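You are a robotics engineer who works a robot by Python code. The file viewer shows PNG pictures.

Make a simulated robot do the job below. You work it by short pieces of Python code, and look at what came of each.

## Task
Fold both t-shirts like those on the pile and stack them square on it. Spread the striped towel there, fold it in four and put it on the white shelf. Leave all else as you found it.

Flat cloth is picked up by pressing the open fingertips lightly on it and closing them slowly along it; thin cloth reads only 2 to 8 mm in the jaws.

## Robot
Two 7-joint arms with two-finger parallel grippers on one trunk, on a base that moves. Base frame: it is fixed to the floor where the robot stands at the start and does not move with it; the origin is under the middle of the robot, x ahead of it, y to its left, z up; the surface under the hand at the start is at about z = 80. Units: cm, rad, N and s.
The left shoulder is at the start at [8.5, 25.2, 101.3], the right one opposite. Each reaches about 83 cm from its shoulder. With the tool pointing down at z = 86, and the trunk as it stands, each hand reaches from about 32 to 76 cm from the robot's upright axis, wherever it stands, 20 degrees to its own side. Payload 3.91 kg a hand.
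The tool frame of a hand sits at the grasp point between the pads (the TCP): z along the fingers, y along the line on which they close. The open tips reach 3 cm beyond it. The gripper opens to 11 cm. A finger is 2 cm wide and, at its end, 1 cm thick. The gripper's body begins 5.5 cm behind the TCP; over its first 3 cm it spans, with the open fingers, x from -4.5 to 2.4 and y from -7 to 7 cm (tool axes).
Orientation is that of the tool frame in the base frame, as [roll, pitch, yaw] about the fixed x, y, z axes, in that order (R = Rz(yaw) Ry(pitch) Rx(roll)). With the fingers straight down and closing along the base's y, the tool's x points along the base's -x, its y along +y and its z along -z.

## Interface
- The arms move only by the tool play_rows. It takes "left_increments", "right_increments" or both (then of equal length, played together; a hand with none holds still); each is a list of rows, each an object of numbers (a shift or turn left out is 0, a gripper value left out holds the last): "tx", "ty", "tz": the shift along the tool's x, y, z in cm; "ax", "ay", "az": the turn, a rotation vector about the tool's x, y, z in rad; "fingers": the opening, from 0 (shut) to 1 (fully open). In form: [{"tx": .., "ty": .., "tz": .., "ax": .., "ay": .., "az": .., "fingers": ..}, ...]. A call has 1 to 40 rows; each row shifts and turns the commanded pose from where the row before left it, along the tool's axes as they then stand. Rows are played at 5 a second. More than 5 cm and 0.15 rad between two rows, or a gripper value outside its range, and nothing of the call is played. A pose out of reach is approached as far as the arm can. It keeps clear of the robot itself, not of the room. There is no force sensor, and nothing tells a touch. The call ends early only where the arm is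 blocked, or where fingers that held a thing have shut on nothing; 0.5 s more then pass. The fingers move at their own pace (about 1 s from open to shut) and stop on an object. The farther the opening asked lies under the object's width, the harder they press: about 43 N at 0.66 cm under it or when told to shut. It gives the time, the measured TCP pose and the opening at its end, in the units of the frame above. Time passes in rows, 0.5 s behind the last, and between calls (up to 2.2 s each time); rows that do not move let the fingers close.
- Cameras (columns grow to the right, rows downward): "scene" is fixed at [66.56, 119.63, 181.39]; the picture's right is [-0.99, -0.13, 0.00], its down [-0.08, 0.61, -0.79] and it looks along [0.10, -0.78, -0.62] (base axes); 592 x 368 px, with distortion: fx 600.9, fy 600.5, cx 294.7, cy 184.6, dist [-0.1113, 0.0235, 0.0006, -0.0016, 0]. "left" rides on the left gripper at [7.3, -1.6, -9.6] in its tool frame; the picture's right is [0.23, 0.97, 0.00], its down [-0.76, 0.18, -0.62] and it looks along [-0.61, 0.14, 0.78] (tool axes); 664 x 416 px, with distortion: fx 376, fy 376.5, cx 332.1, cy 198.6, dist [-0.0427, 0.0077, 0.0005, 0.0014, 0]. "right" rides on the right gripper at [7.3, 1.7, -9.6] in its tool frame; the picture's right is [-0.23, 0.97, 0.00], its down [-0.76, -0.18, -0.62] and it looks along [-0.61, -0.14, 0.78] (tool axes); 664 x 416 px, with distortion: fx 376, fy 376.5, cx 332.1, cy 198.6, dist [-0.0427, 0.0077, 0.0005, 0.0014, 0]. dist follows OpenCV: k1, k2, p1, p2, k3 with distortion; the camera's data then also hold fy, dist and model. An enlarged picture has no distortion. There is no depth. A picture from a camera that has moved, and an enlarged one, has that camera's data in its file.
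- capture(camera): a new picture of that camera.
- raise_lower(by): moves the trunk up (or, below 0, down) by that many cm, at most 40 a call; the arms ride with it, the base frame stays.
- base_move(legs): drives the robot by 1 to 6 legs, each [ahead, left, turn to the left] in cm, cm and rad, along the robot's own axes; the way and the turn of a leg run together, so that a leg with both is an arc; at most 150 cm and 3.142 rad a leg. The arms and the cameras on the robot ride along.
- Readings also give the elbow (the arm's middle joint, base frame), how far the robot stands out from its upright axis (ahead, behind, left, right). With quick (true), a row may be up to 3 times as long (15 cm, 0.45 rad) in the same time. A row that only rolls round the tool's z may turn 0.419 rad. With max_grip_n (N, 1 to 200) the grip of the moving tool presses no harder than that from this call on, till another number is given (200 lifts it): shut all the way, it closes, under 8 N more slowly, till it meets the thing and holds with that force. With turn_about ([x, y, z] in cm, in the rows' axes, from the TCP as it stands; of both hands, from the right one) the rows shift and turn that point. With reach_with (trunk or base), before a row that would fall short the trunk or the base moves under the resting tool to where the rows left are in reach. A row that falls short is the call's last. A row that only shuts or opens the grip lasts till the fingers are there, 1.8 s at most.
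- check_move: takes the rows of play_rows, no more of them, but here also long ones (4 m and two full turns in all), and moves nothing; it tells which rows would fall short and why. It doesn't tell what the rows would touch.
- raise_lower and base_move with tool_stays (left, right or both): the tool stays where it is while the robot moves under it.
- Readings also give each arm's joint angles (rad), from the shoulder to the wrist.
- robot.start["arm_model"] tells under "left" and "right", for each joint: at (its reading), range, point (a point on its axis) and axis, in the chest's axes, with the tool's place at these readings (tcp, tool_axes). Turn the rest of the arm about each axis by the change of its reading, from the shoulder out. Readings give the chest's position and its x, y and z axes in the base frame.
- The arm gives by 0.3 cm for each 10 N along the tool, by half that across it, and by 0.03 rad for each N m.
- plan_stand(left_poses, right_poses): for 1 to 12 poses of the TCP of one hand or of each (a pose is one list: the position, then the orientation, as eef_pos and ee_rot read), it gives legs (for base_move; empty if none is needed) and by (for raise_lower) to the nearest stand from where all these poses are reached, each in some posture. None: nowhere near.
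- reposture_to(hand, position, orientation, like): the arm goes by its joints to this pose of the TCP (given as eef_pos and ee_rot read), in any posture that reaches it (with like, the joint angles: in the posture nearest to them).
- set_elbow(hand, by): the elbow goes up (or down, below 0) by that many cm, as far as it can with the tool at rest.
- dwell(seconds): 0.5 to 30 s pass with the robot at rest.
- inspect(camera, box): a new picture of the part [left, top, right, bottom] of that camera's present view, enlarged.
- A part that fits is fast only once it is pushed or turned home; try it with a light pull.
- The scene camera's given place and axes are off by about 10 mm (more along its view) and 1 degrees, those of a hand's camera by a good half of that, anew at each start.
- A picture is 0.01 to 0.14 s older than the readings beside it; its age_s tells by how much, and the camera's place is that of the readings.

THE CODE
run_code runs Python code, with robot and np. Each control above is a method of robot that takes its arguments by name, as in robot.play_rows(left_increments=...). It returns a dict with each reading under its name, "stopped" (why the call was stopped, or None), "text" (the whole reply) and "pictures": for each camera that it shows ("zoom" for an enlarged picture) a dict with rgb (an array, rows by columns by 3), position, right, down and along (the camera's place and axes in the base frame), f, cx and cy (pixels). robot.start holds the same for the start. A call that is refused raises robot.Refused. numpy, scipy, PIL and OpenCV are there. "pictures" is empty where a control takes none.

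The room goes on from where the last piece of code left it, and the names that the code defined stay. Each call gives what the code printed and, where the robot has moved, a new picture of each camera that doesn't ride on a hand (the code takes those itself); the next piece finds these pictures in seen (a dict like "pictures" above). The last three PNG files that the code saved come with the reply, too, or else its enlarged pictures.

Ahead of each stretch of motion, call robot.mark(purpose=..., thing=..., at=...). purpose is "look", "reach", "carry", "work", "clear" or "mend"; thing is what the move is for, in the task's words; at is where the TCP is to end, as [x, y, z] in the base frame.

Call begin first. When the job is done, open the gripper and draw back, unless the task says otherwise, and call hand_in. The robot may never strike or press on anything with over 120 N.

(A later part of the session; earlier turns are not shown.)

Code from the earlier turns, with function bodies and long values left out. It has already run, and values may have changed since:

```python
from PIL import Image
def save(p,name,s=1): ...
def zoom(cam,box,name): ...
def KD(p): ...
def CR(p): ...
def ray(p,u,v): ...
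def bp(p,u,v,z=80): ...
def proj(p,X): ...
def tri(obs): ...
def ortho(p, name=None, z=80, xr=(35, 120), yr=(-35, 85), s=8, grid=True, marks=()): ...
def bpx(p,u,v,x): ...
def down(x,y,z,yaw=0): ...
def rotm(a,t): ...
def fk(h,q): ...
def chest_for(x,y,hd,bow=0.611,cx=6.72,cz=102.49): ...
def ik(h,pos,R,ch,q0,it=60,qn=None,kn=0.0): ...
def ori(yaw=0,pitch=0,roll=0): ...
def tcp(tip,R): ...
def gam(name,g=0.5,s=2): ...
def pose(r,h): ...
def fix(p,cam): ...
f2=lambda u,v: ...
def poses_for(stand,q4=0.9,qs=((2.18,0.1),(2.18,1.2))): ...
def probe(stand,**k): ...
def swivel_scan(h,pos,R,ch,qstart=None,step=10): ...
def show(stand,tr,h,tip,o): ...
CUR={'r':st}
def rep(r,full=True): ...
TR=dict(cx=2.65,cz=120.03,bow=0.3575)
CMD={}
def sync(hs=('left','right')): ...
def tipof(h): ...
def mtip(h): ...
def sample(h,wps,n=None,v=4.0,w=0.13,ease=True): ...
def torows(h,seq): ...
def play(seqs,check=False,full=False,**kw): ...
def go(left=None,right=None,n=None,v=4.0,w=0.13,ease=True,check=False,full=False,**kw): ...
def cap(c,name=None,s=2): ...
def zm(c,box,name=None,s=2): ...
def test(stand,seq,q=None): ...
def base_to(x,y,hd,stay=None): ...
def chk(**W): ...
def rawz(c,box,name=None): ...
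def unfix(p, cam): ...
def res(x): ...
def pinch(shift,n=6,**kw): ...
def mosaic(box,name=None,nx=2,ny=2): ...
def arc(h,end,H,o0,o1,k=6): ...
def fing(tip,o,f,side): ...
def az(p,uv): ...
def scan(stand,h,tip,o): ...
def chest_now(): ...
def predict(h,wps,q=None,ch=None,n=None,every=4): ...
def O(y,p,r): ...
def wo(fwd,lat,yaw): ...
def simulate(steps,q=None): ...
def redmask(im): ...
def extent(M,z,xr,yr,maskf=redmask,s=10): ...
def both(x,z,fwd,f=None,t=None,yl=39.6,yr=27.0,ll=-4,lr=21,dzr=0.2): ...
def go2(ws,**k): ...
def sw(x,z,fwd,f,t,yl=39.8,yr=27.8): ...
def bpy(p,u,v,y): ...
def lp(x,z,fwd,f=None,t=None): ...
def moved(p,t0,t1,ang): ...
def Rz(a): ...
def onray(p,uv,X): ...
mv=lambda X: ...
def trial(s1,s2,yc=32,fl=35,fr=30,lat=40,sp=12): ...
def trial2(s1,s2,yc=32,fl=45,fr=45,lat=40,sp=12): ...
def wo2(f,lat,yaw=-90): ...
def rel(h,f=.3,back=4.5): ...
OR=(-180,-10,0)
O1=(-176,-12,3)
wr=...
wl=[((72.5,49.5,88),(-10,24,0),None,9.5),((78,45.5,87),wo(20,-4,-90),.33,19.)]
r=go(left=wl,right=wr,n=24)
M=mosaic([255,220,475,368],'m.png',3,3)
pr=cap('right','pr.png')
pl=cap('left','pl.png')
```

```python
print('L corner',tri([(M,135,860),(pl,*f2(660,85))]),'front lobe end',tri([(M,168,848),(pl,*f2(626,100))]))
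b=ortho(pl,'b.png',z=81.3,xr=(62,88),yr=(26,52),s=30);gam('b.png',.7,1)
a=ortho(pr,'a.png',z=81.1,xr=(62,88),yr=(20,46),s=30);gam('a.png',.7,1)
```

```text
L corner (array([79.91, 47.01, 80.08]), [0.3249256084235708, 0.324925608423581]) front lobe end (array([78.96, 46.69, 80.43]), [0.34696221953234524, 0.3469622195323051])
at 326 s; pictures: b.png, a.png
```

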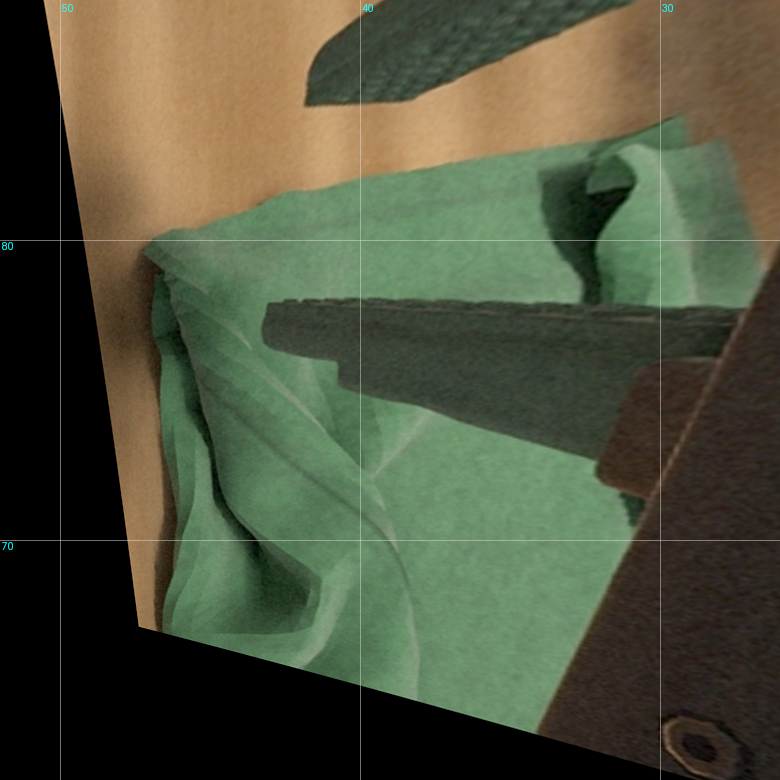

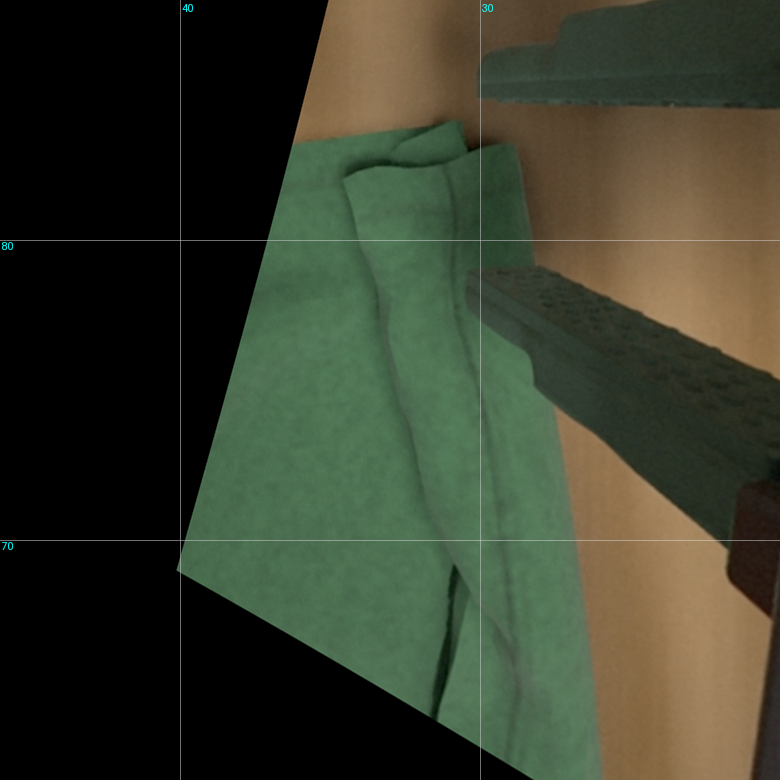

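```python
OL=(-20,22,0);n_=ori(*OL)[:,1]
cl=np.array([78.9,46.4,80.75])
robot.mark(purpose='reach',thing='green t-shirt, left hem corner',at=[77.8,46.8,83.5])
r=go(left=[(cl+np.array([0,0,3.5]),OL,.26),(cl,OL,.26)],right=[((82.5,24,88),wo(8,18,-90),.33)],n=12)
pl0=cap('left')
r=pinch({'left':-0.8*n_},n=5)
assert r['left_opening']>0.1
wl=[((79.2,45.3,83.8),(-14,22,0),None),((80.6,42,85.5),(0,22,5),None),((81.6,39.0,82.3),(12,22,12),None)]
robot.mark(purpose='work',thing='green t-shirt, fold the left hem corner in',at=[80.6,38.2,85])
r=go(left=wl,n=9)
M=mosaic([255,220,475,368],'m.png',3,3)
pr=cap('right');pl=cap('left')
Image.fromarray(np.hstack([pl['rgb'],pr['rgb']])).save('h.png');gam('h.png',0.7,1)
o=ortho(M,'o.png',z=81.3,xr=(36,92),yr=(2,62),s=16)
```

```text
l tcp [77.82, 46.81, 83.61] open 3.01 elb [41.0, 51.49, 95.41] 
r tcp [82.05, 23.14, 90.95] open 3.74 elb [70.8, -11.79, 113.82] 
  dev right [-0.03  0.06  0.12]
l tcp [77.53, 46.09, 83.59] open 0.24 elb [40.7, 51.29, 95.08] 
r tcp [82.04, 23.17, 90.91] open 3.74 elb [70.8, -11.79, 113.82] 
l tcp [80.65, 38.23, 85.08] open 0.22 elb [45.81, 42.9, 96.42] 
r tcp [82.05, 23.18, 90.92] open 3.74 elb [70.8, -11.79, 113.82]
at 335 s; pictures: scene, m.png, h.png, o.png
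```

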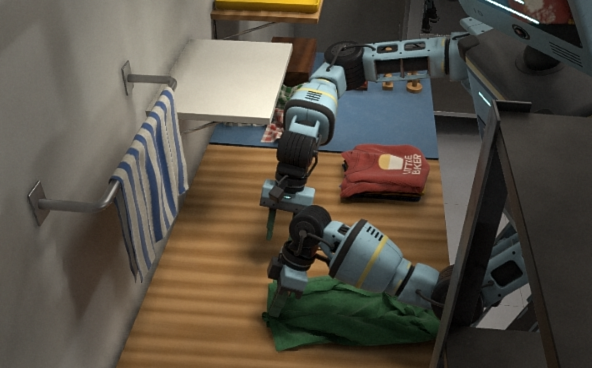

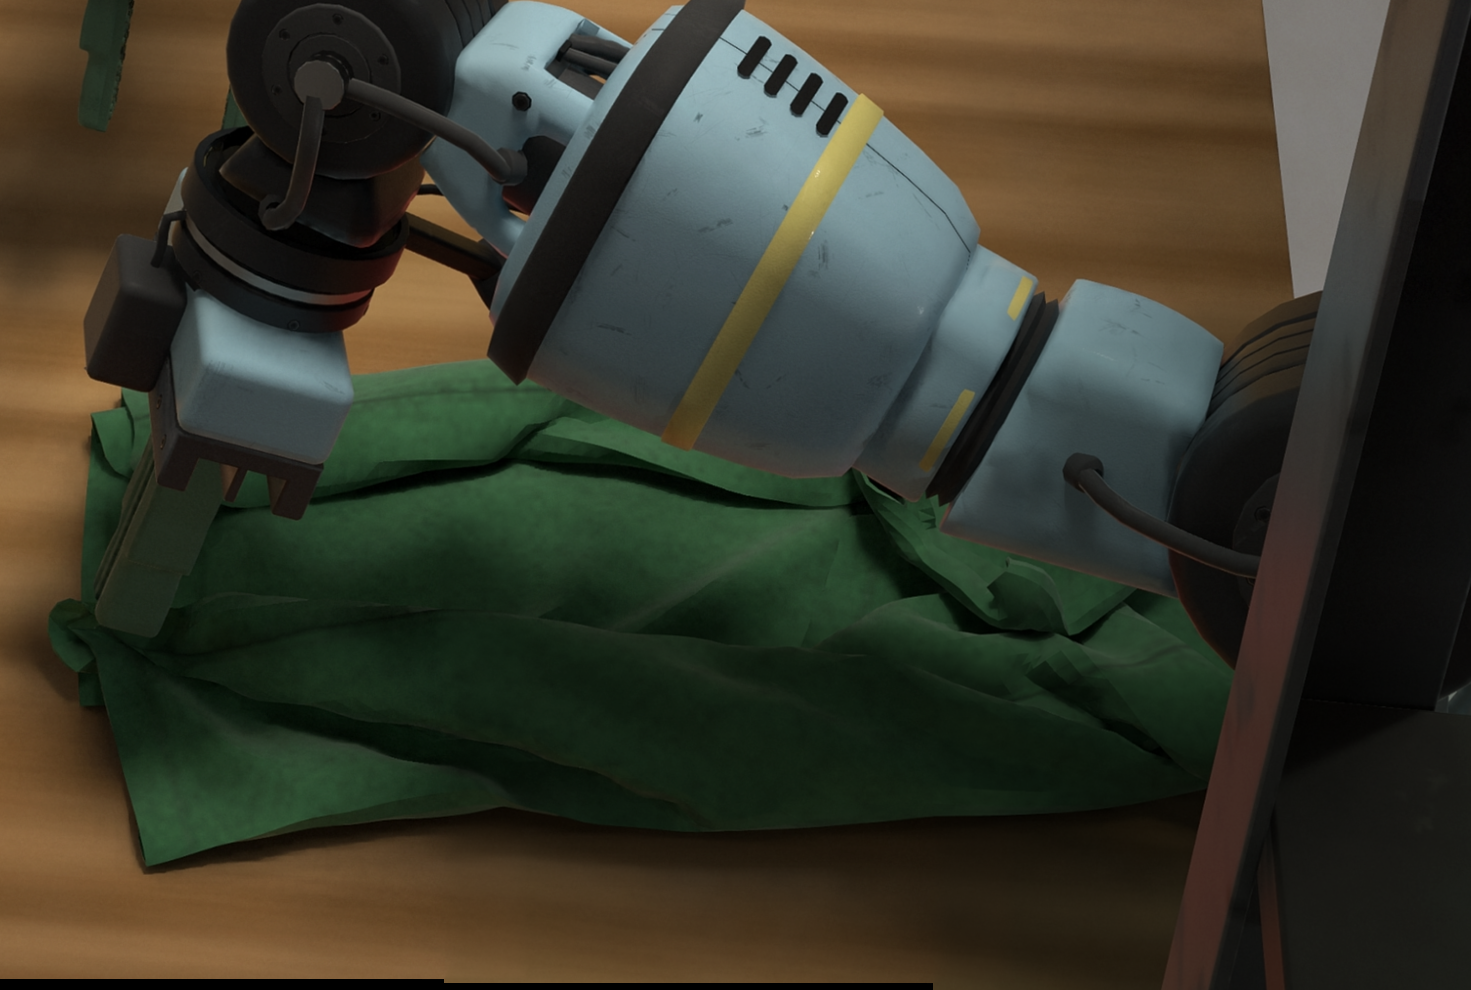

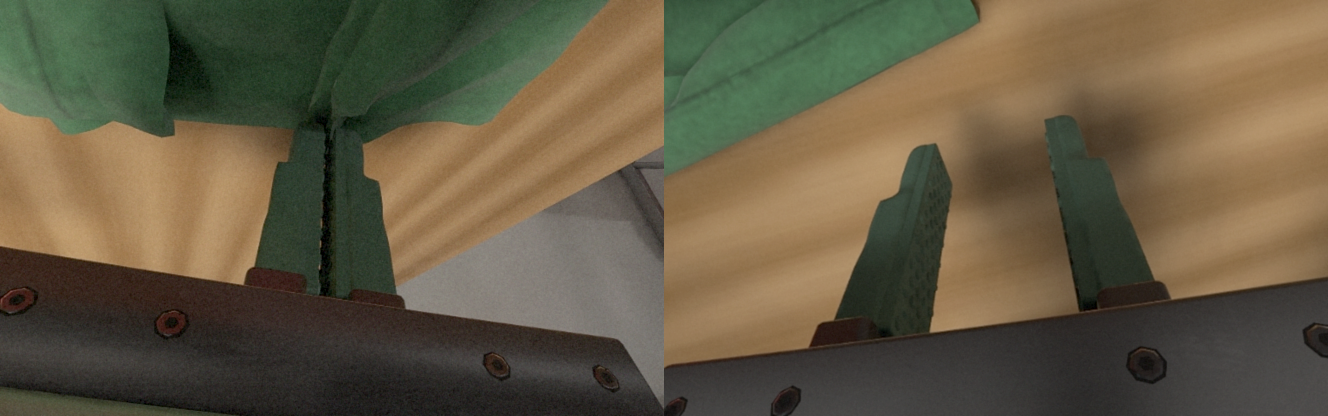

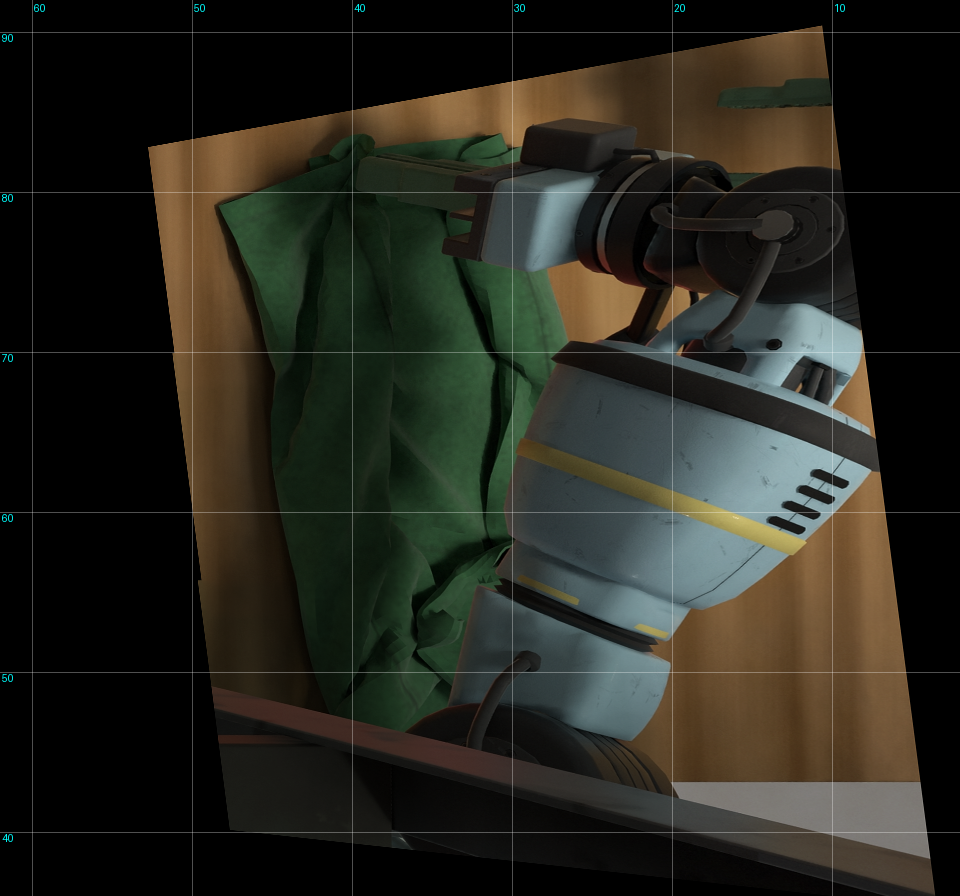

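```python
O1=(12,22,12)
wl=[((81.6,36.3,82.1),O1,None,2.5),((81.6,35.6,82.1),O1,.2,5.5),((81.4,35.8,86),(8,22,8),.26,8.),((79.5,46,88),wo(20,-4,-90),.33,20.)]
predict('left',wl,n=24,every=8)
robot.mark(purpose='work',thing='green t-shirt, fold the left hem corner in',at=[78.5,46.2,90.8])
r=go(left=wl,n=24)
M=mosaic([255,220,475,368],'m.png',3,3)
pr=cap('right');pl=cap('left')
Image.fromarray(np.hstack([pl['rgb'],pr['rgb']])).save('h.png');gam('h.png',0.7,1)
o=ortho(M,'o.png',z=81.3,xr=(36,92),yr=(2,62),s=16)
```

```text
l 7 tip [82. 36. 83.] elb [46. 41. 96.] wr [ 74.  30. 103.] q [ 1.08 -0.08 -0.7   1.25  0.04 -1.63  0.5 ] 
l 15 tip [81. 39. 88.] elb [45. 49. 98.] wr [ 72.  38. 108.] q [ 1.15  0.17 -0.76  1.49  0.44 -1.62 -0.29] 
l 23 tip [80. 46. 88.] elb [ 43.  57. 102.] wr [ 72.  47. 109.] q [ 1.25  0.4  -0.82  1.45  0.81 -1.52 -1.18] 
l tcp [78.44, 46.29, 90.86] open 3.48 elb [43.4, 56.5, 101.42] 
r tcp [82.04, 23.18, 90.91] open 3.74 elb [70.8, -11.79, 113.82]
at 340 s; pictures: scene, m.png, h.png, o.png
```

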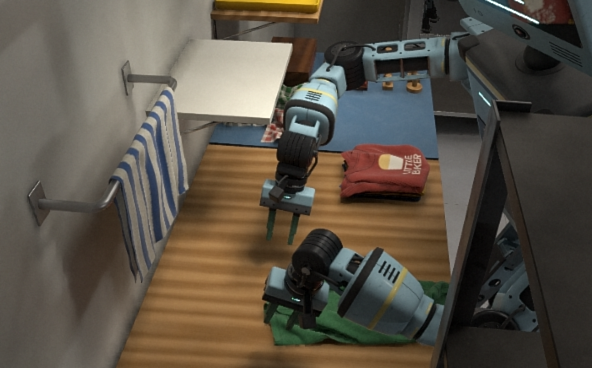

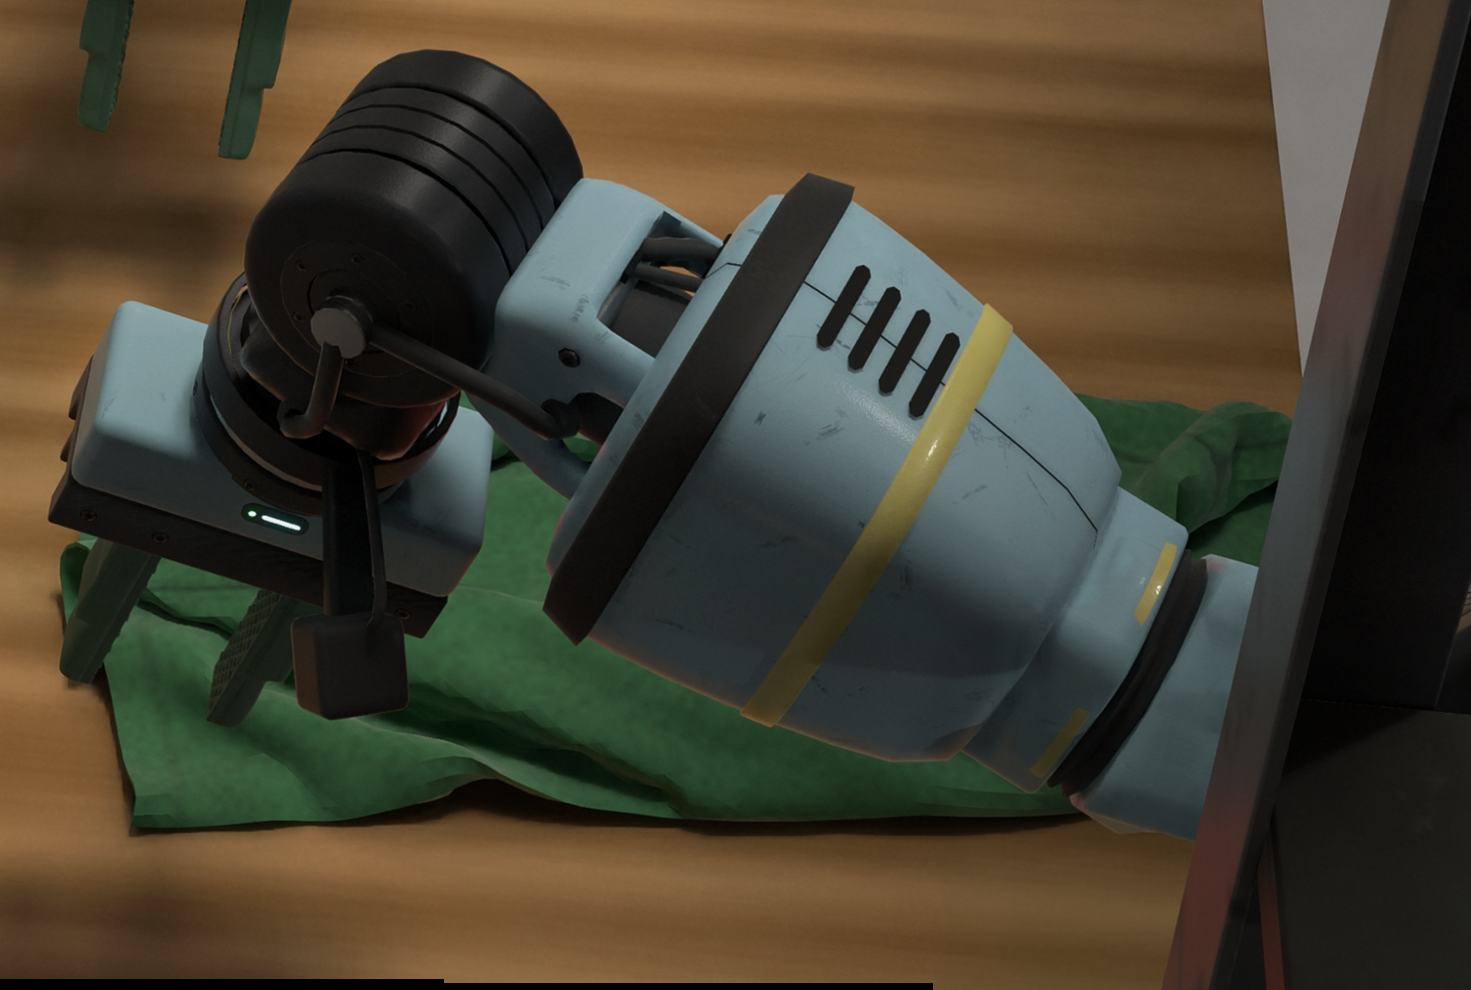

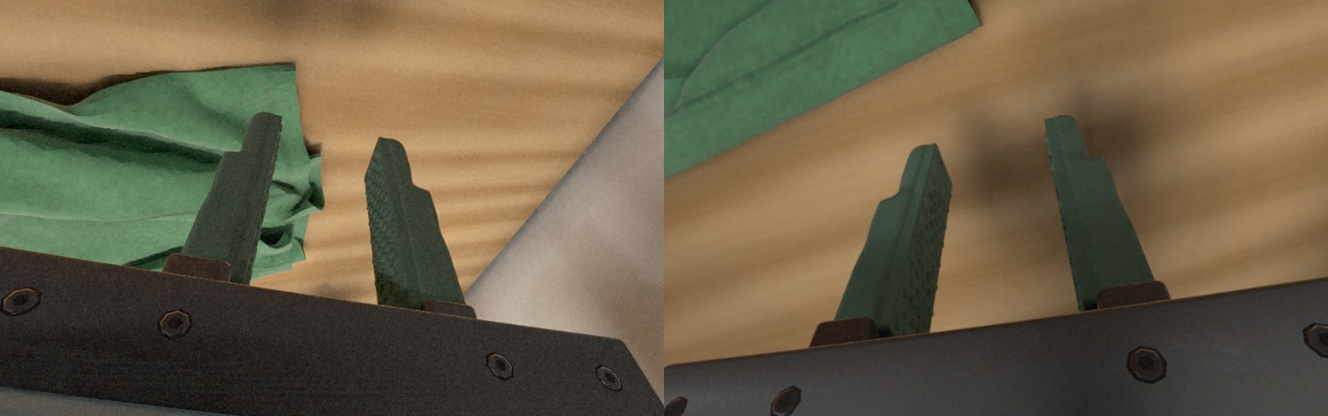

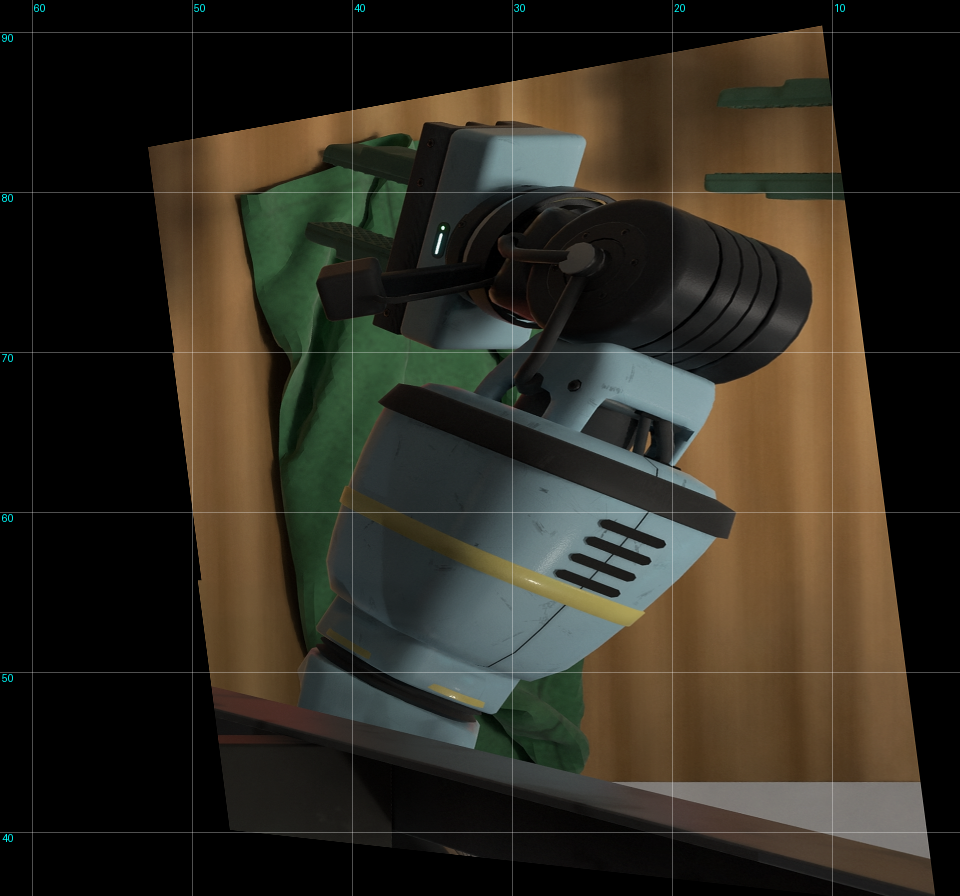

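```python
def pair(x,yc,z,f,sp=6.7,ll=-4,lr=20,dx=0,yaw=0):
    return {'left':((x-dx,yc+sp,z),Rz(yaw)@wo2(f,ll)),'right':((x+dx,yc-sp,z),Rz(yaw)@wo2(f,lr))}
for s2 in [(2,10,0),(0,8,5),(4,10,10)]:
    steps=[(None,pair(80.5,37.5,80.8,12,dx=1.4,yaw=8)),(None,pair(76,37,89,15,dx=1,yaw=6)),(None,pair(66,35.5,94,25,dx=.3,yaw=3)),
    (s2,{}),(None,pair(54,34.3,92,35)),(None,pair(46,33.8,83,45)),(None,pair(42,33.8,81,50)),(None,pair(50,33.8,95,35)),(None,pair(55,30,112,20)),
    ((12,-9,0),pair(55,-10,112,20)),(None,pair(50,-10,106,15)),(None,pair(68,-10,90,0))]
    simulate(steps);print()
```

```text
[ 37.  -4. 111.] max [37. -4.] wr [26. 20. 94.] q [ 1.72 -0.27 -2.22  1.68 -2.84  1.32  0.78] 
[ 2. 10.  0.] l [50.  40.5 95. ] elb [ 17.  63. 103.] max [17. 64.] wr [ 37.  42. 113.] q [ 0.77  1.   -0.42  2.28  0.79 -1.47 -0.78] 
[ 2. 10.  0.] r [50.  27.1 95. ] elb [ 39. -10. 122.] max [39. -5.] wr [ 38.  20. 112.] q [ 2.04 -0.08 -1.9   1.66 -2.23  1.04  0.36] 
[ 2. 10.  0.] l [ 55.   36.7 112. ] elb [ 32.  57. 113.] max [32. 62.] wr [ 48.  38. 133.] q [ 1.61  0.75 -0.7   1.86  1.23 -1.98 -0.75] 
[ 2. 10.  0.] r [ 55.   23.3 112. ] elb [ 38. -13. 129.] max [ 39. -10.] wr [ 48.  16. 131.] q [ 2.24  0.04 -1.61  1.39 -1.52  1.19 -0.24] 
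[12. -9.  0.] l [ 55.   -3.3 112. ] elb [ 49.  26. 119.] max [49. 53.] wr [ 47.  -2. 133.] q [ 1.87  0.37 -1.07  2.06  1.37 -1.97 -0.03] 
[12. -9.  0.] r [ 55.  -16.7 112. ] elb [ 41. -54. 129.] max [ 42. -19.] wr [ 48. -24. 131.] q [ 2.31  0.74 -1.59  2.18 -1.5   1.22 -0.14] 
[12. -9.  0.] l [ 50.   -3.3 106. ] elb [ 48.  26. 115.] max [48. 26.] wr [ 44.  -2. 127.] q [ 1.75  0.39 -1.12  2.22  1.37 -1.95  0.12] 
[12. -9.  0.] r [ 50.  -16.7 106. ] elb [ 42. -55. 127.] max [ 42. -54.] wr [ 45. -24. 126.] q [ 2.23  0.76 -1.65  2.34 -1.58  1.16  0.01] 
[12. -9.  0.] l [68.  -3.3 90. ] elb [ 48.  22. 110.] max [48. 27.] wr [ 68.  -2. 112.] q [ 1.6   0.25 -1.26  1.27  1.24 -1.63 -0.61] 
[12. -9.  0.] r [ 68.  -16.7  90. ] elb [ 47. -46. 117.] max [ 47. -46.] wr [ 68. -24. 111.] q [ 1.86  0.46 -1.73  1.38 -1.36  1.1  -0.72] 

[25.68 13.11 18.28] l [79.1 44.2 80.8] elb [ 45.  53. 100.] max [45. 56.] wr [ 74.  45. 102.] q [ 1.22  0.28 -0.85  1.25  0.74 -1.51 -1.1 ] 
[25.68 13.11 18.28] r [81.9 30.8 80.8] elb [ 70.  -6. 109.] max [71. -6.] wr [ 79.  23. 101.] q [ 1.63  0.28 -1.67  1.27 -1.88  0.92 -0.35] 
[25.68 13.11 18.28] l [75.  43.7 89. ] elb [ 43.  57. 100.] max [44. 57.] wr [ 69.  45. 110.] q [ 1.21  0.4  -0.8   1.63  0.8  -1.7  -0.99] 
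[25.68 13.11 18.28] r [77.  30.3 89. ] elb [ 71.  -8. 114.] max [71. -6.] wr [ 72.  22. 109.] q [ 1.76  0.37 -1.66  1.64 -2.    1.07 -0.03] 
[25.68 13.11 18.28] l [65.7 42.2 94. ] elb [36. 61. 99.] max [42. 61.] wr [ 56.  43. 114.] q [ 1.06  0.59 -0.72  2.18  0.79 -1.77 -0.83] 
[25.68 13.11 18.28] r [66.3 28.8 94. ] elb [ 71.  -7. 116.] max [71. -7.] wr [ 58.  21. 113.] q [ 1.83  0.33 -1.69  2.11 -2.28  1.38  0.48] 
[0. 8. 5.] l [65.7 42.2 94. ] elb [ 28.  50. 105.] max [35. 60.] wr [ 56.  43. 114.] q [ 1.36  0.5  -0.66  1.26  0.79 -1.49 -1.23] 
[0. 8. 5.] r [66.3 28.8 94. ] elb [ 35.  -0. 116.] max [67. -0.] wr [ 58.  21. 113.] q [ 1.8  -0.34 -1.52  0.41 -1.76  0.94 -0.84] 
[0. 8. 5.] l [54. 41. 92.] elb [ 16.  57. 100.] max [26. 57.] wr [ 41.  43. 110.] q [ 0.95  0.79 -0.56  1.94  0.74 -1.39 -1.  ] 
[0. 8. 5.] r [54.  27.6 92. ] elb [ 39. -10. 116.] max [39. -4.] wr [ 42.  20. 109.] q [ 1.84 -0.03 -1.78  1.44 -2.31  1.05  0.14] 
[0. 8. 5.] l [46.  40.5 83. ] elb [ 5. 59. 98.] max [15. 59.] wr [30. 42. 99.] q [ 0.46  0.91 -0.52  2.14  0.36 -1.   -0.81] 
[0. 8. 5.] r [46.  27.1 83. ] elb [ 37.  -8. 109.] max [39. -8.] wr [31. 20. 98.] q [ 1.65 -0.09 -1.98  1.6  -2.78  1.22  0.5 ] 
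[0. 8. 5.] l [42.  40.5 81. ] elb [-0. 59. 98.] max [ 4. 59.] wr [25. 42. 95.] q [ 0.22  0.94 -0.45  2.2   0.13 -0.84 -0.7 ] 
[0. 8. 5.] r [42.  27.1 81. ] elb [ 37.  -5. 110.] max [37. -5.] wr [26. 20. 94.] q [ 1.69 -0.21 -2.17  1.63 -2.84  1.32  0.74] 
[0. 8. 5.] l [50.  40.5 95. ] elb [ 14.  59. 102.] max [14. 60.] wr [ 37.  42. 113.] q [ 0.92  0.87 -0.52  2.12  0.79 -1.47 -0.91] 
[0. 8. 5.] r [50.  27.1 95. ] elb [ 39. -10. 121.] max [39. -6.] wr [ 38.  20. 112.] q [ 2.   -0.03 -1.87  1.62 -2.23  1.07  0.33] 
[0. 8. 5.] l [ 55.   36.7 112. ] elb [ 29.  53. 113.] max [29. 59.] wr [ 48.  38. 133.] q [ 1.62  0.59 -0.68  1.67  1.11 -1.98 -0.91] 
[0. 8. 5.] r [ 55.   23.3 112. ] elb [ 39. -14. 128.] max [ 39. -11.] wr [ 48.  16. 131.] q [ 2.2   0.08 -1.58  1.34 -1.57  1.23 -0.24] 
[12. -9.  0.] l [ 55.   -3.3 112. ] elb [ 49.  26. 119.] max [49. 51.] wr [ 47.  -2. 133.] q [ 1.86  0.37 -1.06  2.06  1.36 -1.98 -0.03] 
[12. -9.  0.] r [ 55.  -16.7 112. ] elb [ 42. -54. 128.] max [ 43. -19.] wr [ 48. -24. 131.] q [ 2.26  0.73 -1.53  2.18 -1.52  1.26 -0.14] 
[12. -9.  0.] l [ 50.   -3.3 106. ] elb [ 48.  26. 115.] max [49. 26.] wr [ 44.  -2. 127.] q [ 1.74  0.38 -1.11  2.22  1.37 -1.96  0.11] 
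[12. -9.  0.] r [ 50.  -16.7 106. ] elb [ 42. -55. 126.] max [ 42. -54.] wr [ 45. -24. 126.] q [ 2.18  0.76 -1.59  2.34 -1.6   1.21  0.01] 
[12. -9.  0.] l [68.  -3.3 90. ] elb [ 48.  22. 109.] max [48. 27.] wr [ 68.  -2. 112.] q [ 1.6   0.25 -1.25  1.27  1.23 -1.63 -0.61] 
[12. -9.  0.] r [ 68.  -16.7  90. ] elb [ 47. -47. 116.] max [ 47. -47.] wr [ 68. -24. 111.] q [ 1.83  0.47 -1.69  1.38 -1.4   1.13 -0.72] 

[25.68 13.11 18.28] l [79.1 44.2 80.8] elb [ 45.  53. 100.] max [45. 56.] wr [ 74.  45. 102.] q [ 1.22  0.28 -0.85  1.25  0.74 -1.51 -1.1 ] 
[25.68 13.11 18.28] r [81.9 30.8 80.8] elb [ 70.  -6. 109.] max [71. -6.] wr [ 79.  23. 101.] q [ 1.63  0.28 -1.67  1.27 -1.88  0.92 -0.35] 
[25.68 13.11 18.28] l [75.  43.7 89. ] elb [ 43.  57. 100.] max [44. 57.] wr [ 69.  45. 110.] q [ 1.21  0.4  -0.8   1.63  0.8  -1.7  -0.99] 
[25.68 13.11 18.28] r [77.  30.3 89. ] elb [ 71.  -8. 114.] max [71. -6.] wr [ 72.  22. 109.] q [ 1.76  0.37 -1.66  1.64 -2.    1.07 -0.03] 
[25.68 13.11 18.28] l [65.7 42.2 94. ] elb [36. 61. 99.] max [42. 61.] wr [ 56.  43. 114.] q [ 1.06  0.59 -0.72  2.18  0.79 -1.77 -0.83] 
[25.68 13.11 18.28] r [66.3 28.8 94. ] elb [ 71.  -7. 116.] max [71. -7.] wr [ 58.  21. 113.] q [ 1.83  0.33 -1.69  2.11 -2.28  1.38  0.48] 
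[ 4. 10. 10.] l [65.7 42.2 94. ] elb [ 29.  52. 104.] max [35. 60.] wr [ 56.  43. 114.] q [ 1.34  0.44 -0.71  1.38  0.77 -1.53 -1.16] 
[ 4. 10. 10.] r [66.3 28.8 94. ] elb [ 45.  -7. 116.] max [68. -7.] wr [ 58.  21. 113.] q [ 1.83  0.06 -1.62  1.12 -1.93  1.   -0.36] 
[ 4. 10. 10.] l [54. 41. 92.] elb [17. 59. 99.] max [27. 59.] wr [ 41.  43. 110.] q [ 0.97  0.71 -0.64  2.02  0.69 -1.45 -0.96] 
[ 4. 10. 10.] r [54.  27.6 92. ] elb [ 46. -10. 115.] max [46. -8.] wr [ 42.  20. 109.] q [ 1.82  0.14 -1.76  1.73 -2.41  1.21  0.3 ] 
[ 4. 10. 10.] l [46.  40.5 83. ] elb [ 6. 60. 97.] max [16. 60.] wr [30. 42. 99.] q [ 0.51  0.86 -0.64  2.21  0.29 -1.06 -0.8 ] 
[ 4. 10. 10.] r [46.  27.1 83. ] elb [ 44.  -6. 110.] max [46. -6.] wr [31. 20. 98.] q [ 1.7  -0.01 -2.05  1.82 -2.8   1.38  0.68] 
[ 4. 10. 10.] l [42.  40.5 81. ] elb [ 0. 60. 97.] max [ 5. 60.] wr [25. 42. 95.] q [ 0.28  0.9  -0.59  2.26  0.06 -0.9  -0.69] 
[ 4. 10. 10.] r [42.  27.1 81. ] elb [ 42.  -1. 111.] max [44. -1.] wr [26. 20. 94.] q [ 1.72 -0.16 -2.23  1.82 -2.84  1.49  0.89] 
[ 4. 10. 10.] l [50.  40.5 95. ] elb [ 16.  60. 100.] max [16. 61.] wr [ 37.  42. 113.] q [ 0.95  0.78 -0.6   2.2   0.74 -1.54 -0.88] 
[ 4. 10. 10.] r [50.  27.1 95. ] elb [ 46.  -9. 122.] max [46. -2.] wr [ 38.  20. 112.] q [ 2.05  0.09 -1.91  1.88 -2.3   1.18  0.53] 
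[ 4. 10. 10.] l [ 55.   36.7 112. ] elb [ 30.  55. 113.] max [30. 60.] wr [ 48.  38. 133.] q [ 1.65  0.52 -0.76  1.76  1.17 -1.98 -0.81] 
[ 4. 10. 10.] r [ 55.   23.3 112. ] elb [ 44. -15. 130.] max [ 46. -10.] wr [ 48.  16. 131.] q [ 2.27  0.28 -1.63  1.66 -1.58  1.22 -0.02] 
[12. -9.  0.] l [ 55.   -3.3 112. ] elb [ 49.  26. 119.] max [49. 52.] wr [ 47.  -2. 133.] q [ 1.86  0.37 -1.06  2.06  1.36 -1.98 -0.03] 
[12. -9.  0.] r [ 55.  -16.7 112. ] elb [ 41. -54. 129.] max [ 45. -20.] wr [ 48. -24. 131.] q [ 2.3   0.74 -1.58  2.18 -1.5   1.22 -0.14] 
[12. -9.  0.] l [ 50.   -3.3 106. ] elb [ 48.  26. 115.] max [49. 26.] wr [ 44.  -2. 127.] q [ 1.74  0.38 -1.11  2.22  1.37 -1.96  0.11] 
[12. -9.  0.] r [ 50.  -16.7 106. ] elb [ 42. -55. 127.] max [ 42. -54.] wr [ 45. -24. 126.] q [ 2.23  0.76 -1.64  2.34 -1.59  1.17  0.01] 
[12. -9.  0.] l [68.  -3.3 90. ] elb [ 48.  22. 109.] max [48. 27.] wr [ 68.  -2. 112.] q [ 1.6   0.25 -1.25  1.27  1.23 -1.63 -0.61] 
[12. -9.  0.] r [ 68.  -16.7  90. ] elb [ 47. -46. 117.] max [ 47. -46.] wr [ 68. -24. 111.] q [ 1.86  0.47 -1.73  1.38 -1.37  1.1  -0.72]
at 340 s; pictures: none, as the robot has not moved
```

```python
def scan2(stand,h,tip,R,q0,step=2):
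    ch=chest_for(stand[0],stand[1],np.radians(stand[2]),**TR)
    r=swivel_scan(h,tcp(tip,R),R,ch,np.array(q0))
    for x in r[::step]:print('  ',h,x[0],x[1].round(0),x[2])
P=pair(42,33.8,81,50)
scan2((4,4,8),'right',*P['right'],[1.69,-0.21,-2.17,1.63,-2.84,1.32,0.74],3)
scan2((4,4,8),'left',*P['left'],[0.22,0.94,-0.45,2.2,0.13,-0.84,-0.7],3)
```

```text
   right 0 [ 39.  -6. 106.] [ 1.63 -0.29 -2.14  1.59 -2.81  1.42  0.73]
   left -90 [-0. 26. 86.] [ 0.11 -0.11  0.4   2.22  0.51 -1.23 -2.14]
   left -60 [-5. 39. 89.] [-0.01  0.33  0.14  2.22  0.5  -0.99 -1.67]
   left -30 [-4. 52. 96.] [-0.01  0.78 -0.12  2.22  0.34 -0.79 -1.11]
   left 0 [  2.  60. 106.] [ 0.29  1.2  -0.65  2.22  0.02 -0.7  -0.4 ]
   left 30 [ 12.  62. 115.] [ 1.74  1.25 -2.31  2.22 -0.32 -0.78  0.32]
at 340 s; pictures: none, as the robot has not moved
```

```python
b=CUR['r']['robot x, y, heading'];ch=chest_now()
sc=swivel_scan('left',CMD['left'][0],CMD['left'][1],ch,np.array(CUR['r']['left_joint angles']))
for x in sc:print(x[0],x[1].round(0),x[2])
ql=[x for x in sc if x[0]==-60][0][2]
q0={'left':ql,'right':np.array(CUR['r']['right_joint angles'])}
s2=(5,5,8)
steps=[(None,pair(80.5,37.5,80.8,15,dx=1.4,yaw=8)),(None,pair(77,37,88,20,dx=1,yaw=6)),(None,pair(68,35.5,93,27,dx=.3,yaw=3)),
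    (s2,{}),(None,pair(54,34.3,92,35)),(None,pair(46,33.8,83,42)),(None,pair(42,33.8,81,44)),(None,pair(50,33.8,95,35)),(None,pair(55,30,112,25)),
    ((12,-9,0),pair(55,-10,112,25)),(None,pair(50,-10,106,22)),(None,pair(68,-10,90,5))]
q=simulate(steps,q0)
```

```text
-90 [45. 42. 95.] [ 1.01 -0.08 -0.11  1.45  0.13 -1.78 -1.69]
-80 [44. 46. 96.] [ 1.03  0.03 -0.24  1.45  0.28 -1.76 -1.57]
-70 [44. 49. 96.] [ 1.07  0.13 -0.38  1.45  0.43 -1.72 -1.46]
-60 [43. 52. 98.] [ 1.11  0.23 -0.52  1.45  0.57 -1.66 -1.35]
-50 [ 43.  55. 100.] [ 1.18  0.32 -0.67  1.45  0.7  -1.59 -1.26]
-40 [ 43.  57. 102.] [ 1.26  0.41 -0.84  1.45  0.82 -1.5  -1.17]
-30 [ 44.  59. 104.] [ 1.36  0.47 -1.01  1.45  0.94 -1.41 -1.09]
-20 [ 44.  60. 107.] [ 1.47  0.52 -1.2   1.45  1.05 -1.31 -1.03]
-10 [ 44.  61. 111.] [ 1.6   0.55 -1.4   1.45  1.16 -1.2  -0.97]
0 [ 45.  62. 114.] [ 1.73  0.56 -1.6   1.45  1.27 -1.09 -0.92]
10 [ 46.  62. 117.] [ 1.86  0.55 -1.81  1.45  1.38 -0.98 -0.89]
20 [ 47.  61. 120.] [ 1.98  0.51 -2.    1.45  1.5  -0.86 -0.87]
30 [ 48.  60. 123.] [ 2.09  0.45 -2.19  1.45  1.62 -0.74 -0.87]
40 [ 48.  58. 126.] [ 2.18  0.38 -2.36  1.45  1.77 -0.62 -0.89]
50 [ 49.  56. 128.] [ 2.26  0.3  -2.52  1.45  1.94 -0.5  -0.95]
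60 [ 50.  53. 130.] [ 2.26  0.29 -2.52  1.45  1.94 -0.51 -0.95]
[25.68 13.11 18.28] l [79.1 44.2 80.8] elb [43. 49. 96.] max [43. 52.] wr [ 73.  45. 102.] q [ 1.07  0.16 -0.57  1.31  0.47 -1.58 -1.25] 
[25.68 13.11 18.28] r [81.9 30.8 80.8] elb [ 70.  -6. 109.] max [71. -6.] wr [ 78.  23. 101.] q [ 1.63  0.29 -1.69  1.32 -1.96  0.9  -0.29] 
[25.68 13.11 18.28] l [76.  43.7 88. ] elb [41. 51. 95.] max [43. 51.] wr [ 68.  44. 109.] q [ 1.03  0.23 -0.53  1.65  0.5  -1.75 -1.19] 
[25.68 13.11 18.28] r [78.  30.3 88. ] elb [ 71.  -8. 113.] max [71. -6.] wr [ 72.  22. 107.] q [ 1.74  0.37 -1.68  1.66 -2.12  1.05  0.02] 
[25.68 13.11 18.28] l [67.7 42.2 93. ] elb [36. 54. 93.] max [41. 54.] wr [ 58.  43. 113.] q [ 0.87  0.34 -0.48  2.12  0.53 -1.89 -1.11] 
[25.68 13.11 18.28] r [68.3 28.8 93. ] elb [ 71.  -8. 115.] max [71. -8.] wr [ 59.  21. 111.] q [ 1.79  0.35 -1.69  2.07 -2.34  1.37  0.43] 
[5. 5. 8.] l [67.7 42.2 93. ] elb [ 29.  45. 101.] max [35. 53.] wr [ 58.  43. 113.] q [ 1.2   0.38 -0.36  1.35  0.58 -1.58 -1.4 ] 
[5. 5. 8.] r [68.3 28.8 93. ] elb [ 43.  -5. 115.] max [68. -5.] wr [ 59.  21. 111.] q [ 1.78 -0.21 -1.59  0.75 -1.93  0.94 -0.51] 
[5. 5. 8.] l [54. 41. 92.] elb [16. 50. 94.] max [28. 50.] wr [ 41.  43. 110.] q [ 0.72  0.57 -0.19  2.04  0.63 -1.59 -1.28] 
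[5. 5. 8.] r [54.  27.6 92. ] elb [ 45. -10. 115.] max [45. -7.] wr [ 42.  20. 109.] q [ 1.81 -0.05 -1.76  1.54 -2.38  1.19  0.28] 
[5. 5. 8.] l [46.  40.5 83. ] elb [ 2. 49. 91.] max [14. 50.] wr [31. 42. 99.] q [ 0.21  0.59 -0.08  2.21  0.48 -1.18 -1.31] 
[5. 5. 8.] r [46.  27.1 83. ] elb [ 42.  -8. 109.] max [45. -8.] wr [32. 20. 98.] q [ 1.64 -0.14 -1.97  1.64 -2.73  1.33  0.57] 
[5. 5. 8.] l [42.  40.5 81. ] elb [-3. 48. 92.] max [ 2. 49.] wr [27. 42. 97.] q [ 0.01  0.59 -0.02  2.26  0.44 -1.04 -1.33] 
[5. 5. 8.] r [42.  27.1 81. ] elb [ 41.  -6. 107.] max [42. -6.] wr [28. 20. 96.] q [ 1.57 -0.2  -2.03  1.66 -2.81  1.42  0.65] 
[5. 5. 8.] l [50.  40.5 95. ] elb [14. 51. 95.] max [14. 51.] wr [ 37.  42. 113.] q [ 0.68  0.64 -0.14  2.21  0.7  -1.68 -1.19] 
[5. 5. 8.] r [50.  27.1 95. ] elb [ 45. -10. 116.] max [45. -7.] wr [ 38.  20. 112.] q [ 1.84 -0.05 -1.71  1.69 -2.37  1.32  0.34] 
[5. 5. 8.] l [ 55.   36.7 112. ] elb [ 29.  53. 111.] max [29. 53.] wr [ 46.  38. 132.] q [ 1.52  0.67 -0.59  1.89  1.13 -1.97 -0.89] 
[5. 5. 8.] r [ 55.   23.3 112. ] elb [ 46. -14. 125.] max [ 46. -11.] wr [ 46.  16. 131.] q [ 2.07  0.08 -1.39  1.56 -1.87  1.43 -0.01] 
[12. -9.  0.] l [ 55.   -3.3 112. ] elb [ 48.  26. 119.] max [48. 51.] wr [ 46.  -2. 132.] q [ 1.86  0.38 -1.08  2.12  1.29 -1.97 -0.01] 
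[12. -9.  0.] r [ 55.  -16.7 112. ] elb [ 43. -54. 123.] max [ 47. -19.] wr [ 46. -24. 131.] q [ 2.01  0.71 -1.26  2.24 -1.7   1.44 -0.1 ] 
[12. -9.  0.] l [ 50.   -3.3 106. ] elb [ 48.  26. 115.] max [48. 26.] wr [ 42.  -2. 126.] q [ 1.75  0.38 -1.15  2.3   1.26 -1.97  0.15] 
[12. -9.  0.] r [ 50.  -16.7 106. ] elb [ 43. -55. 120.] max [ 43. -54.] wr [ 42. -24. 125.] q [ 1.92  0.74 -1.33  2.42 -1.8   1.41  0.05] 
[12. -9.  0.] l [68.  -3.3 90. ] elb [ 48.  23. 109.] max [48. 27.] wr [ 66.  -2. 112.] q [ 1.59  0.29 -1.28  1.38  1.17 -1.59 -0.56] 
[12. -9.  0.] r [ 68.  -16.7  90. ] elb [ 46. -48. 112.] max [ 46. -48.] wr [ 66. -24. 111.] q [ 1.68  0.51 -1.45  1.48 -1.65  1.21 -0.65]
at 340 s; pictures: none, as the robot has not moved
```

```python
robot.mark(purpose='reach',thing='green t-shirt, hem corners',at=[79.3,44.3,83.3])
r=robot.set_elbow(hand='left',by=-4);rep(r);sync(('left',))
RL=Rz(10)@wo2(2,-4);RR=Rz(8)@wo2(-6,20)
wl=[((79.2,44.1,83.5),RL,.33)];wr=[((82.1,30.9,83.8),RR,.33)]
predict('left',wl,n=8,every=8);predict('right',wr,n=8,every=8)
r=go(left=wl,right=wr,n=8)
pr=cap('right');pl=cap('left')
a=ortho(pr,'a.png',z=80.8,xr=(72,90),yr=(22,42),s=30)
b=ortho(pl,'b.png',z=80.6,xr=(72,90),yr=(32,52),s=30)
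Image.fromarray(np.hstack([np.array(Image.open('b.png')),np.array(Image.open('a.png'))])).save('g.png');gam('g.png',.7,1)
Image.fromarray(np.hstack([pl['rgb'],pr['rgb']])).save('h.png');gam('h.png',0.7,1)
M=mosaic([255,220,475,368],'m.png',3,3)
```

```text
l tcp [78.43, 46.23, 90.8] open 3.48 elb [43.3, 52.2, 98.01] q [1.121, 0.25, -0.545, 1.452, 0.586, -1.646, -1.34]
r tcp [81.99, 23.09, 90.88] open 3.74 elb [70.81, -11.9, 113.79] q [1.738, 0.469, -1.632, 1.517, -1.819, 1.091, -0.141]
t 340.8 base [25.67, 13.11, 0.319] chest [28.23, 13.64, 120.35] [0.892, 0.2951, -0.3423] out [65.0, 28.0, 40.0, 44.0] [-45.4, 6.0]
l 7 tip [79. 44. 84.] elb [ 48.  48. 101.] wr [ 78.  45. 105.] q [ 1.25  0.1  -0.58  1.06  0.57 -1.75 -1.25] 
r 7 tip [82. 31. 84.] elb [ 69.  -2. 110.] wr [ 85.  24. 104.] q [ 1.63  0.16 -1.53  0.93 -1.49  1.18 -0.68] 
l tcp [79.04, 44.28, 86.51] open 3.48 elb [47.8, 48.29, 100.78] 
r tcp [82.49, 29.93, 86.66] open 3.74 elb [69.0, -1.79, 110.29]
at 343 s; pictures: scene, g.png, h.png, m.png
```

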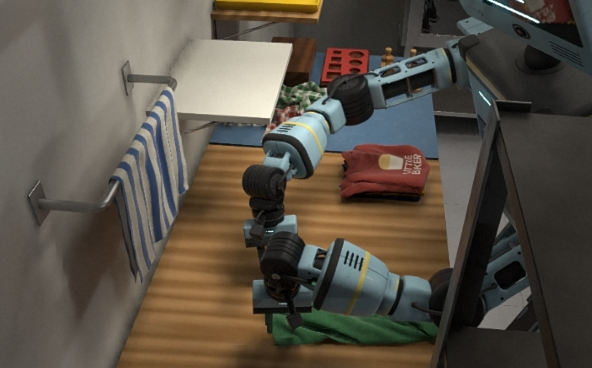

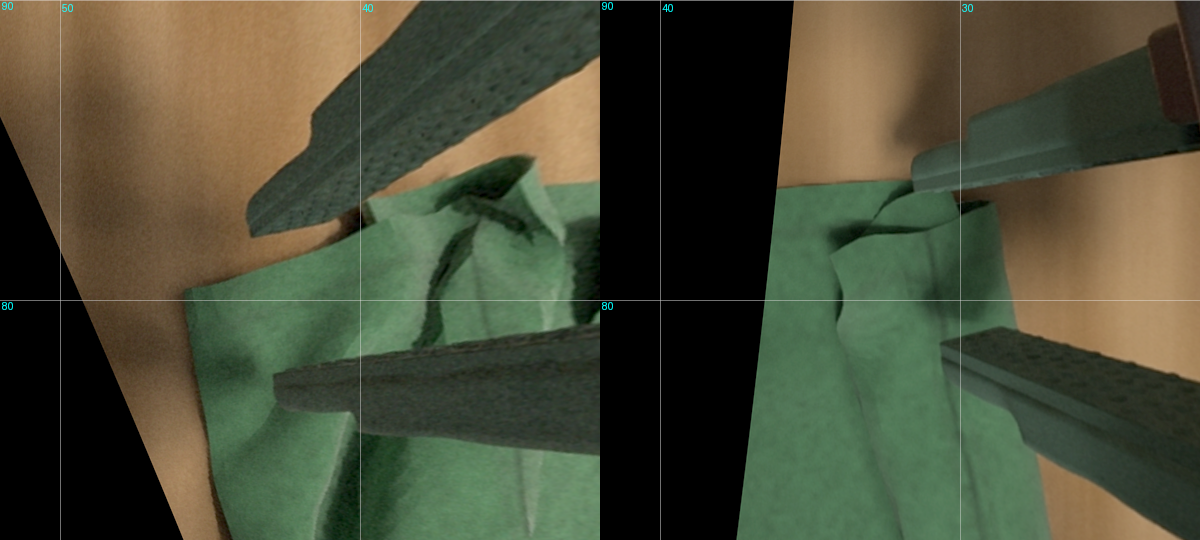

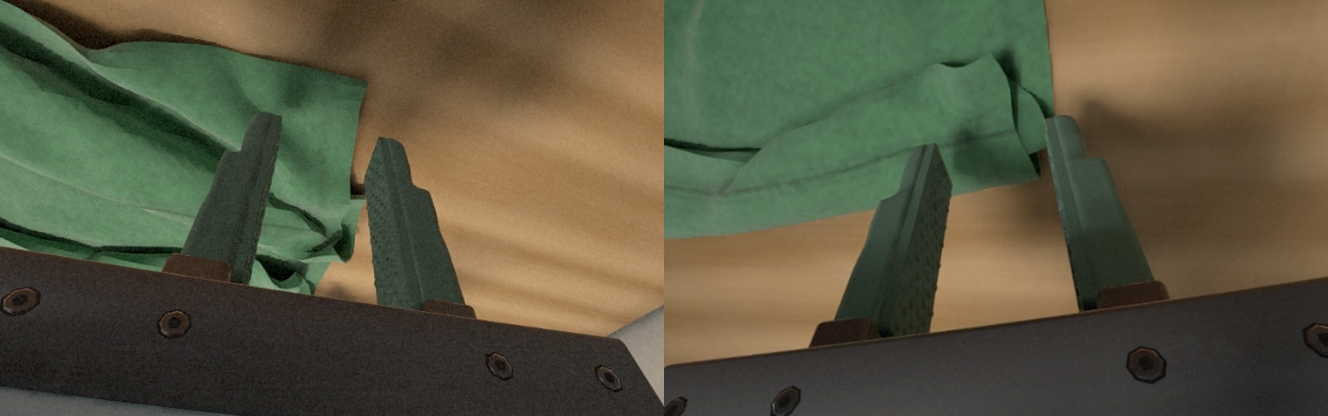

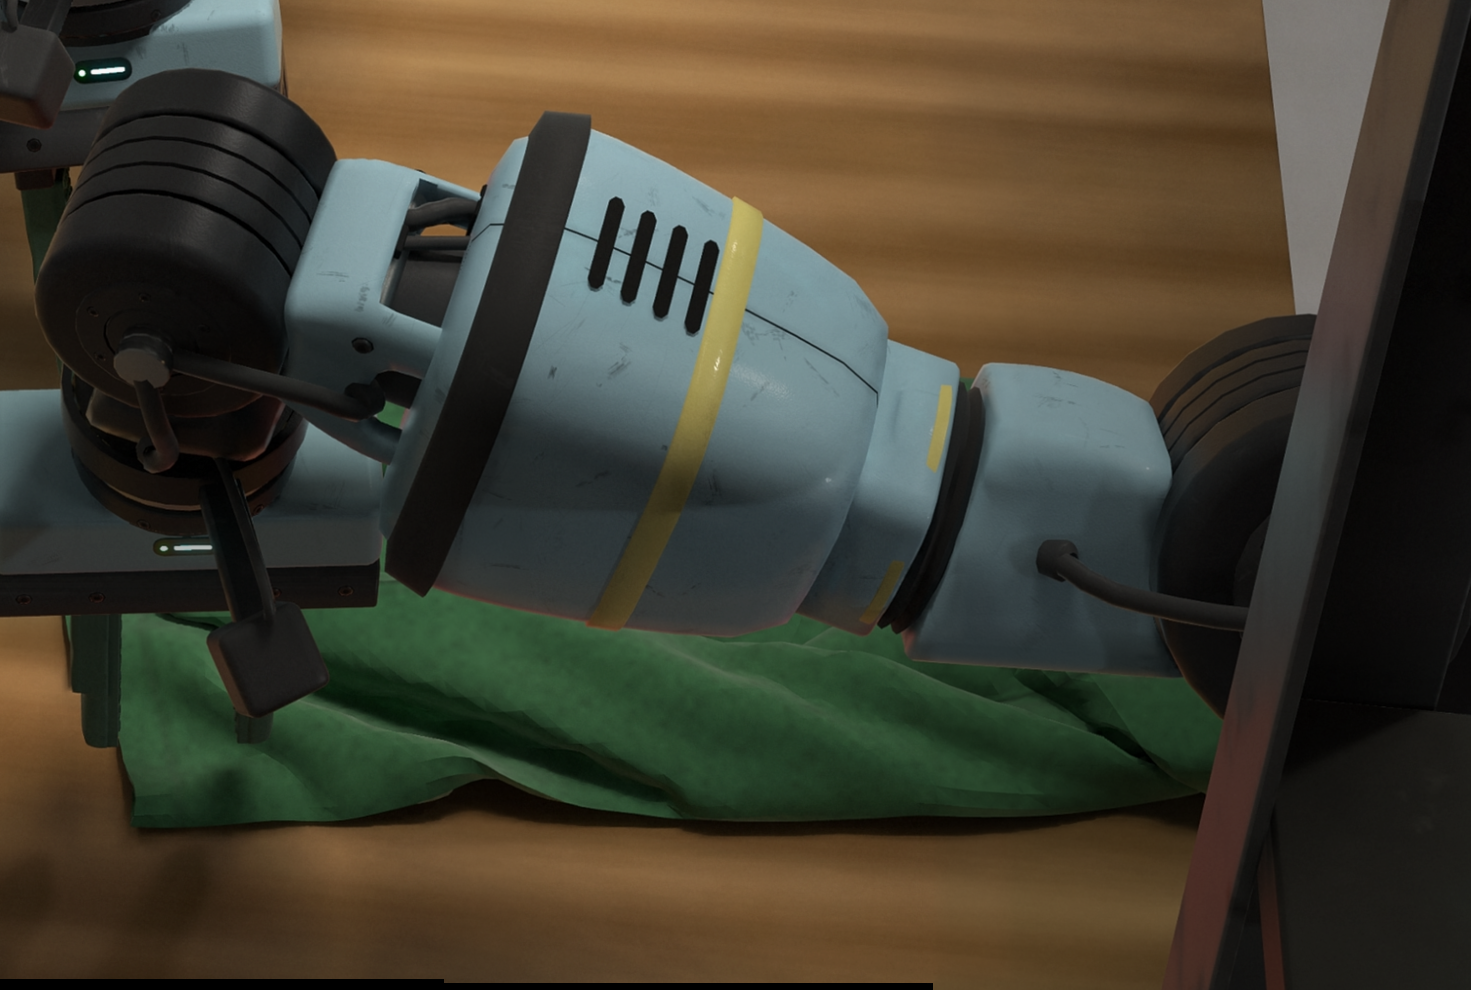

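```python
RL=Rz(12)@wo2(0,-4)
r=go(left=[((79.6,43.9,80.2),RL,.33)],right=[((82.35,30.9,80.62),RR,.33)],n=5)
r=pinch({'left':-1.3*RL[:,1],'right':-1.3*RR[:,1]*np.array([1,1,0])})
pr=cap('right');pl=cap('left')
Image.fromarray(np.hstack([pl['rgb'],pr['rgb']])).save('h.png');gam('h.png',0.7,1)
print(mtip('left'),mtip('right'))
```

```text
l tcp [79.53, 44.1, 83.3] open 3.48 elb [48.6, 47.0, 101.3] 
r tcp [82.76, 29.99, 83.65] open 3.52 elb [68.18, -0.72, 108.82] 
  dev right [-0.02  0.07  0.23]
l tcp [78.3, 43.79, 83.29] open 0.26 elb [47.42, 47.6, 100.0] 
r tcp [81.51, 29.79, 83.65] open 0.7 elb [68.6, -2.02, 108.79] 
  dev right [0.01 0.04 0.23]
[78.34 43.59 80.3 ] [81.09 30.77 80.85]
at 347 s; pictures: scene, h.png
```

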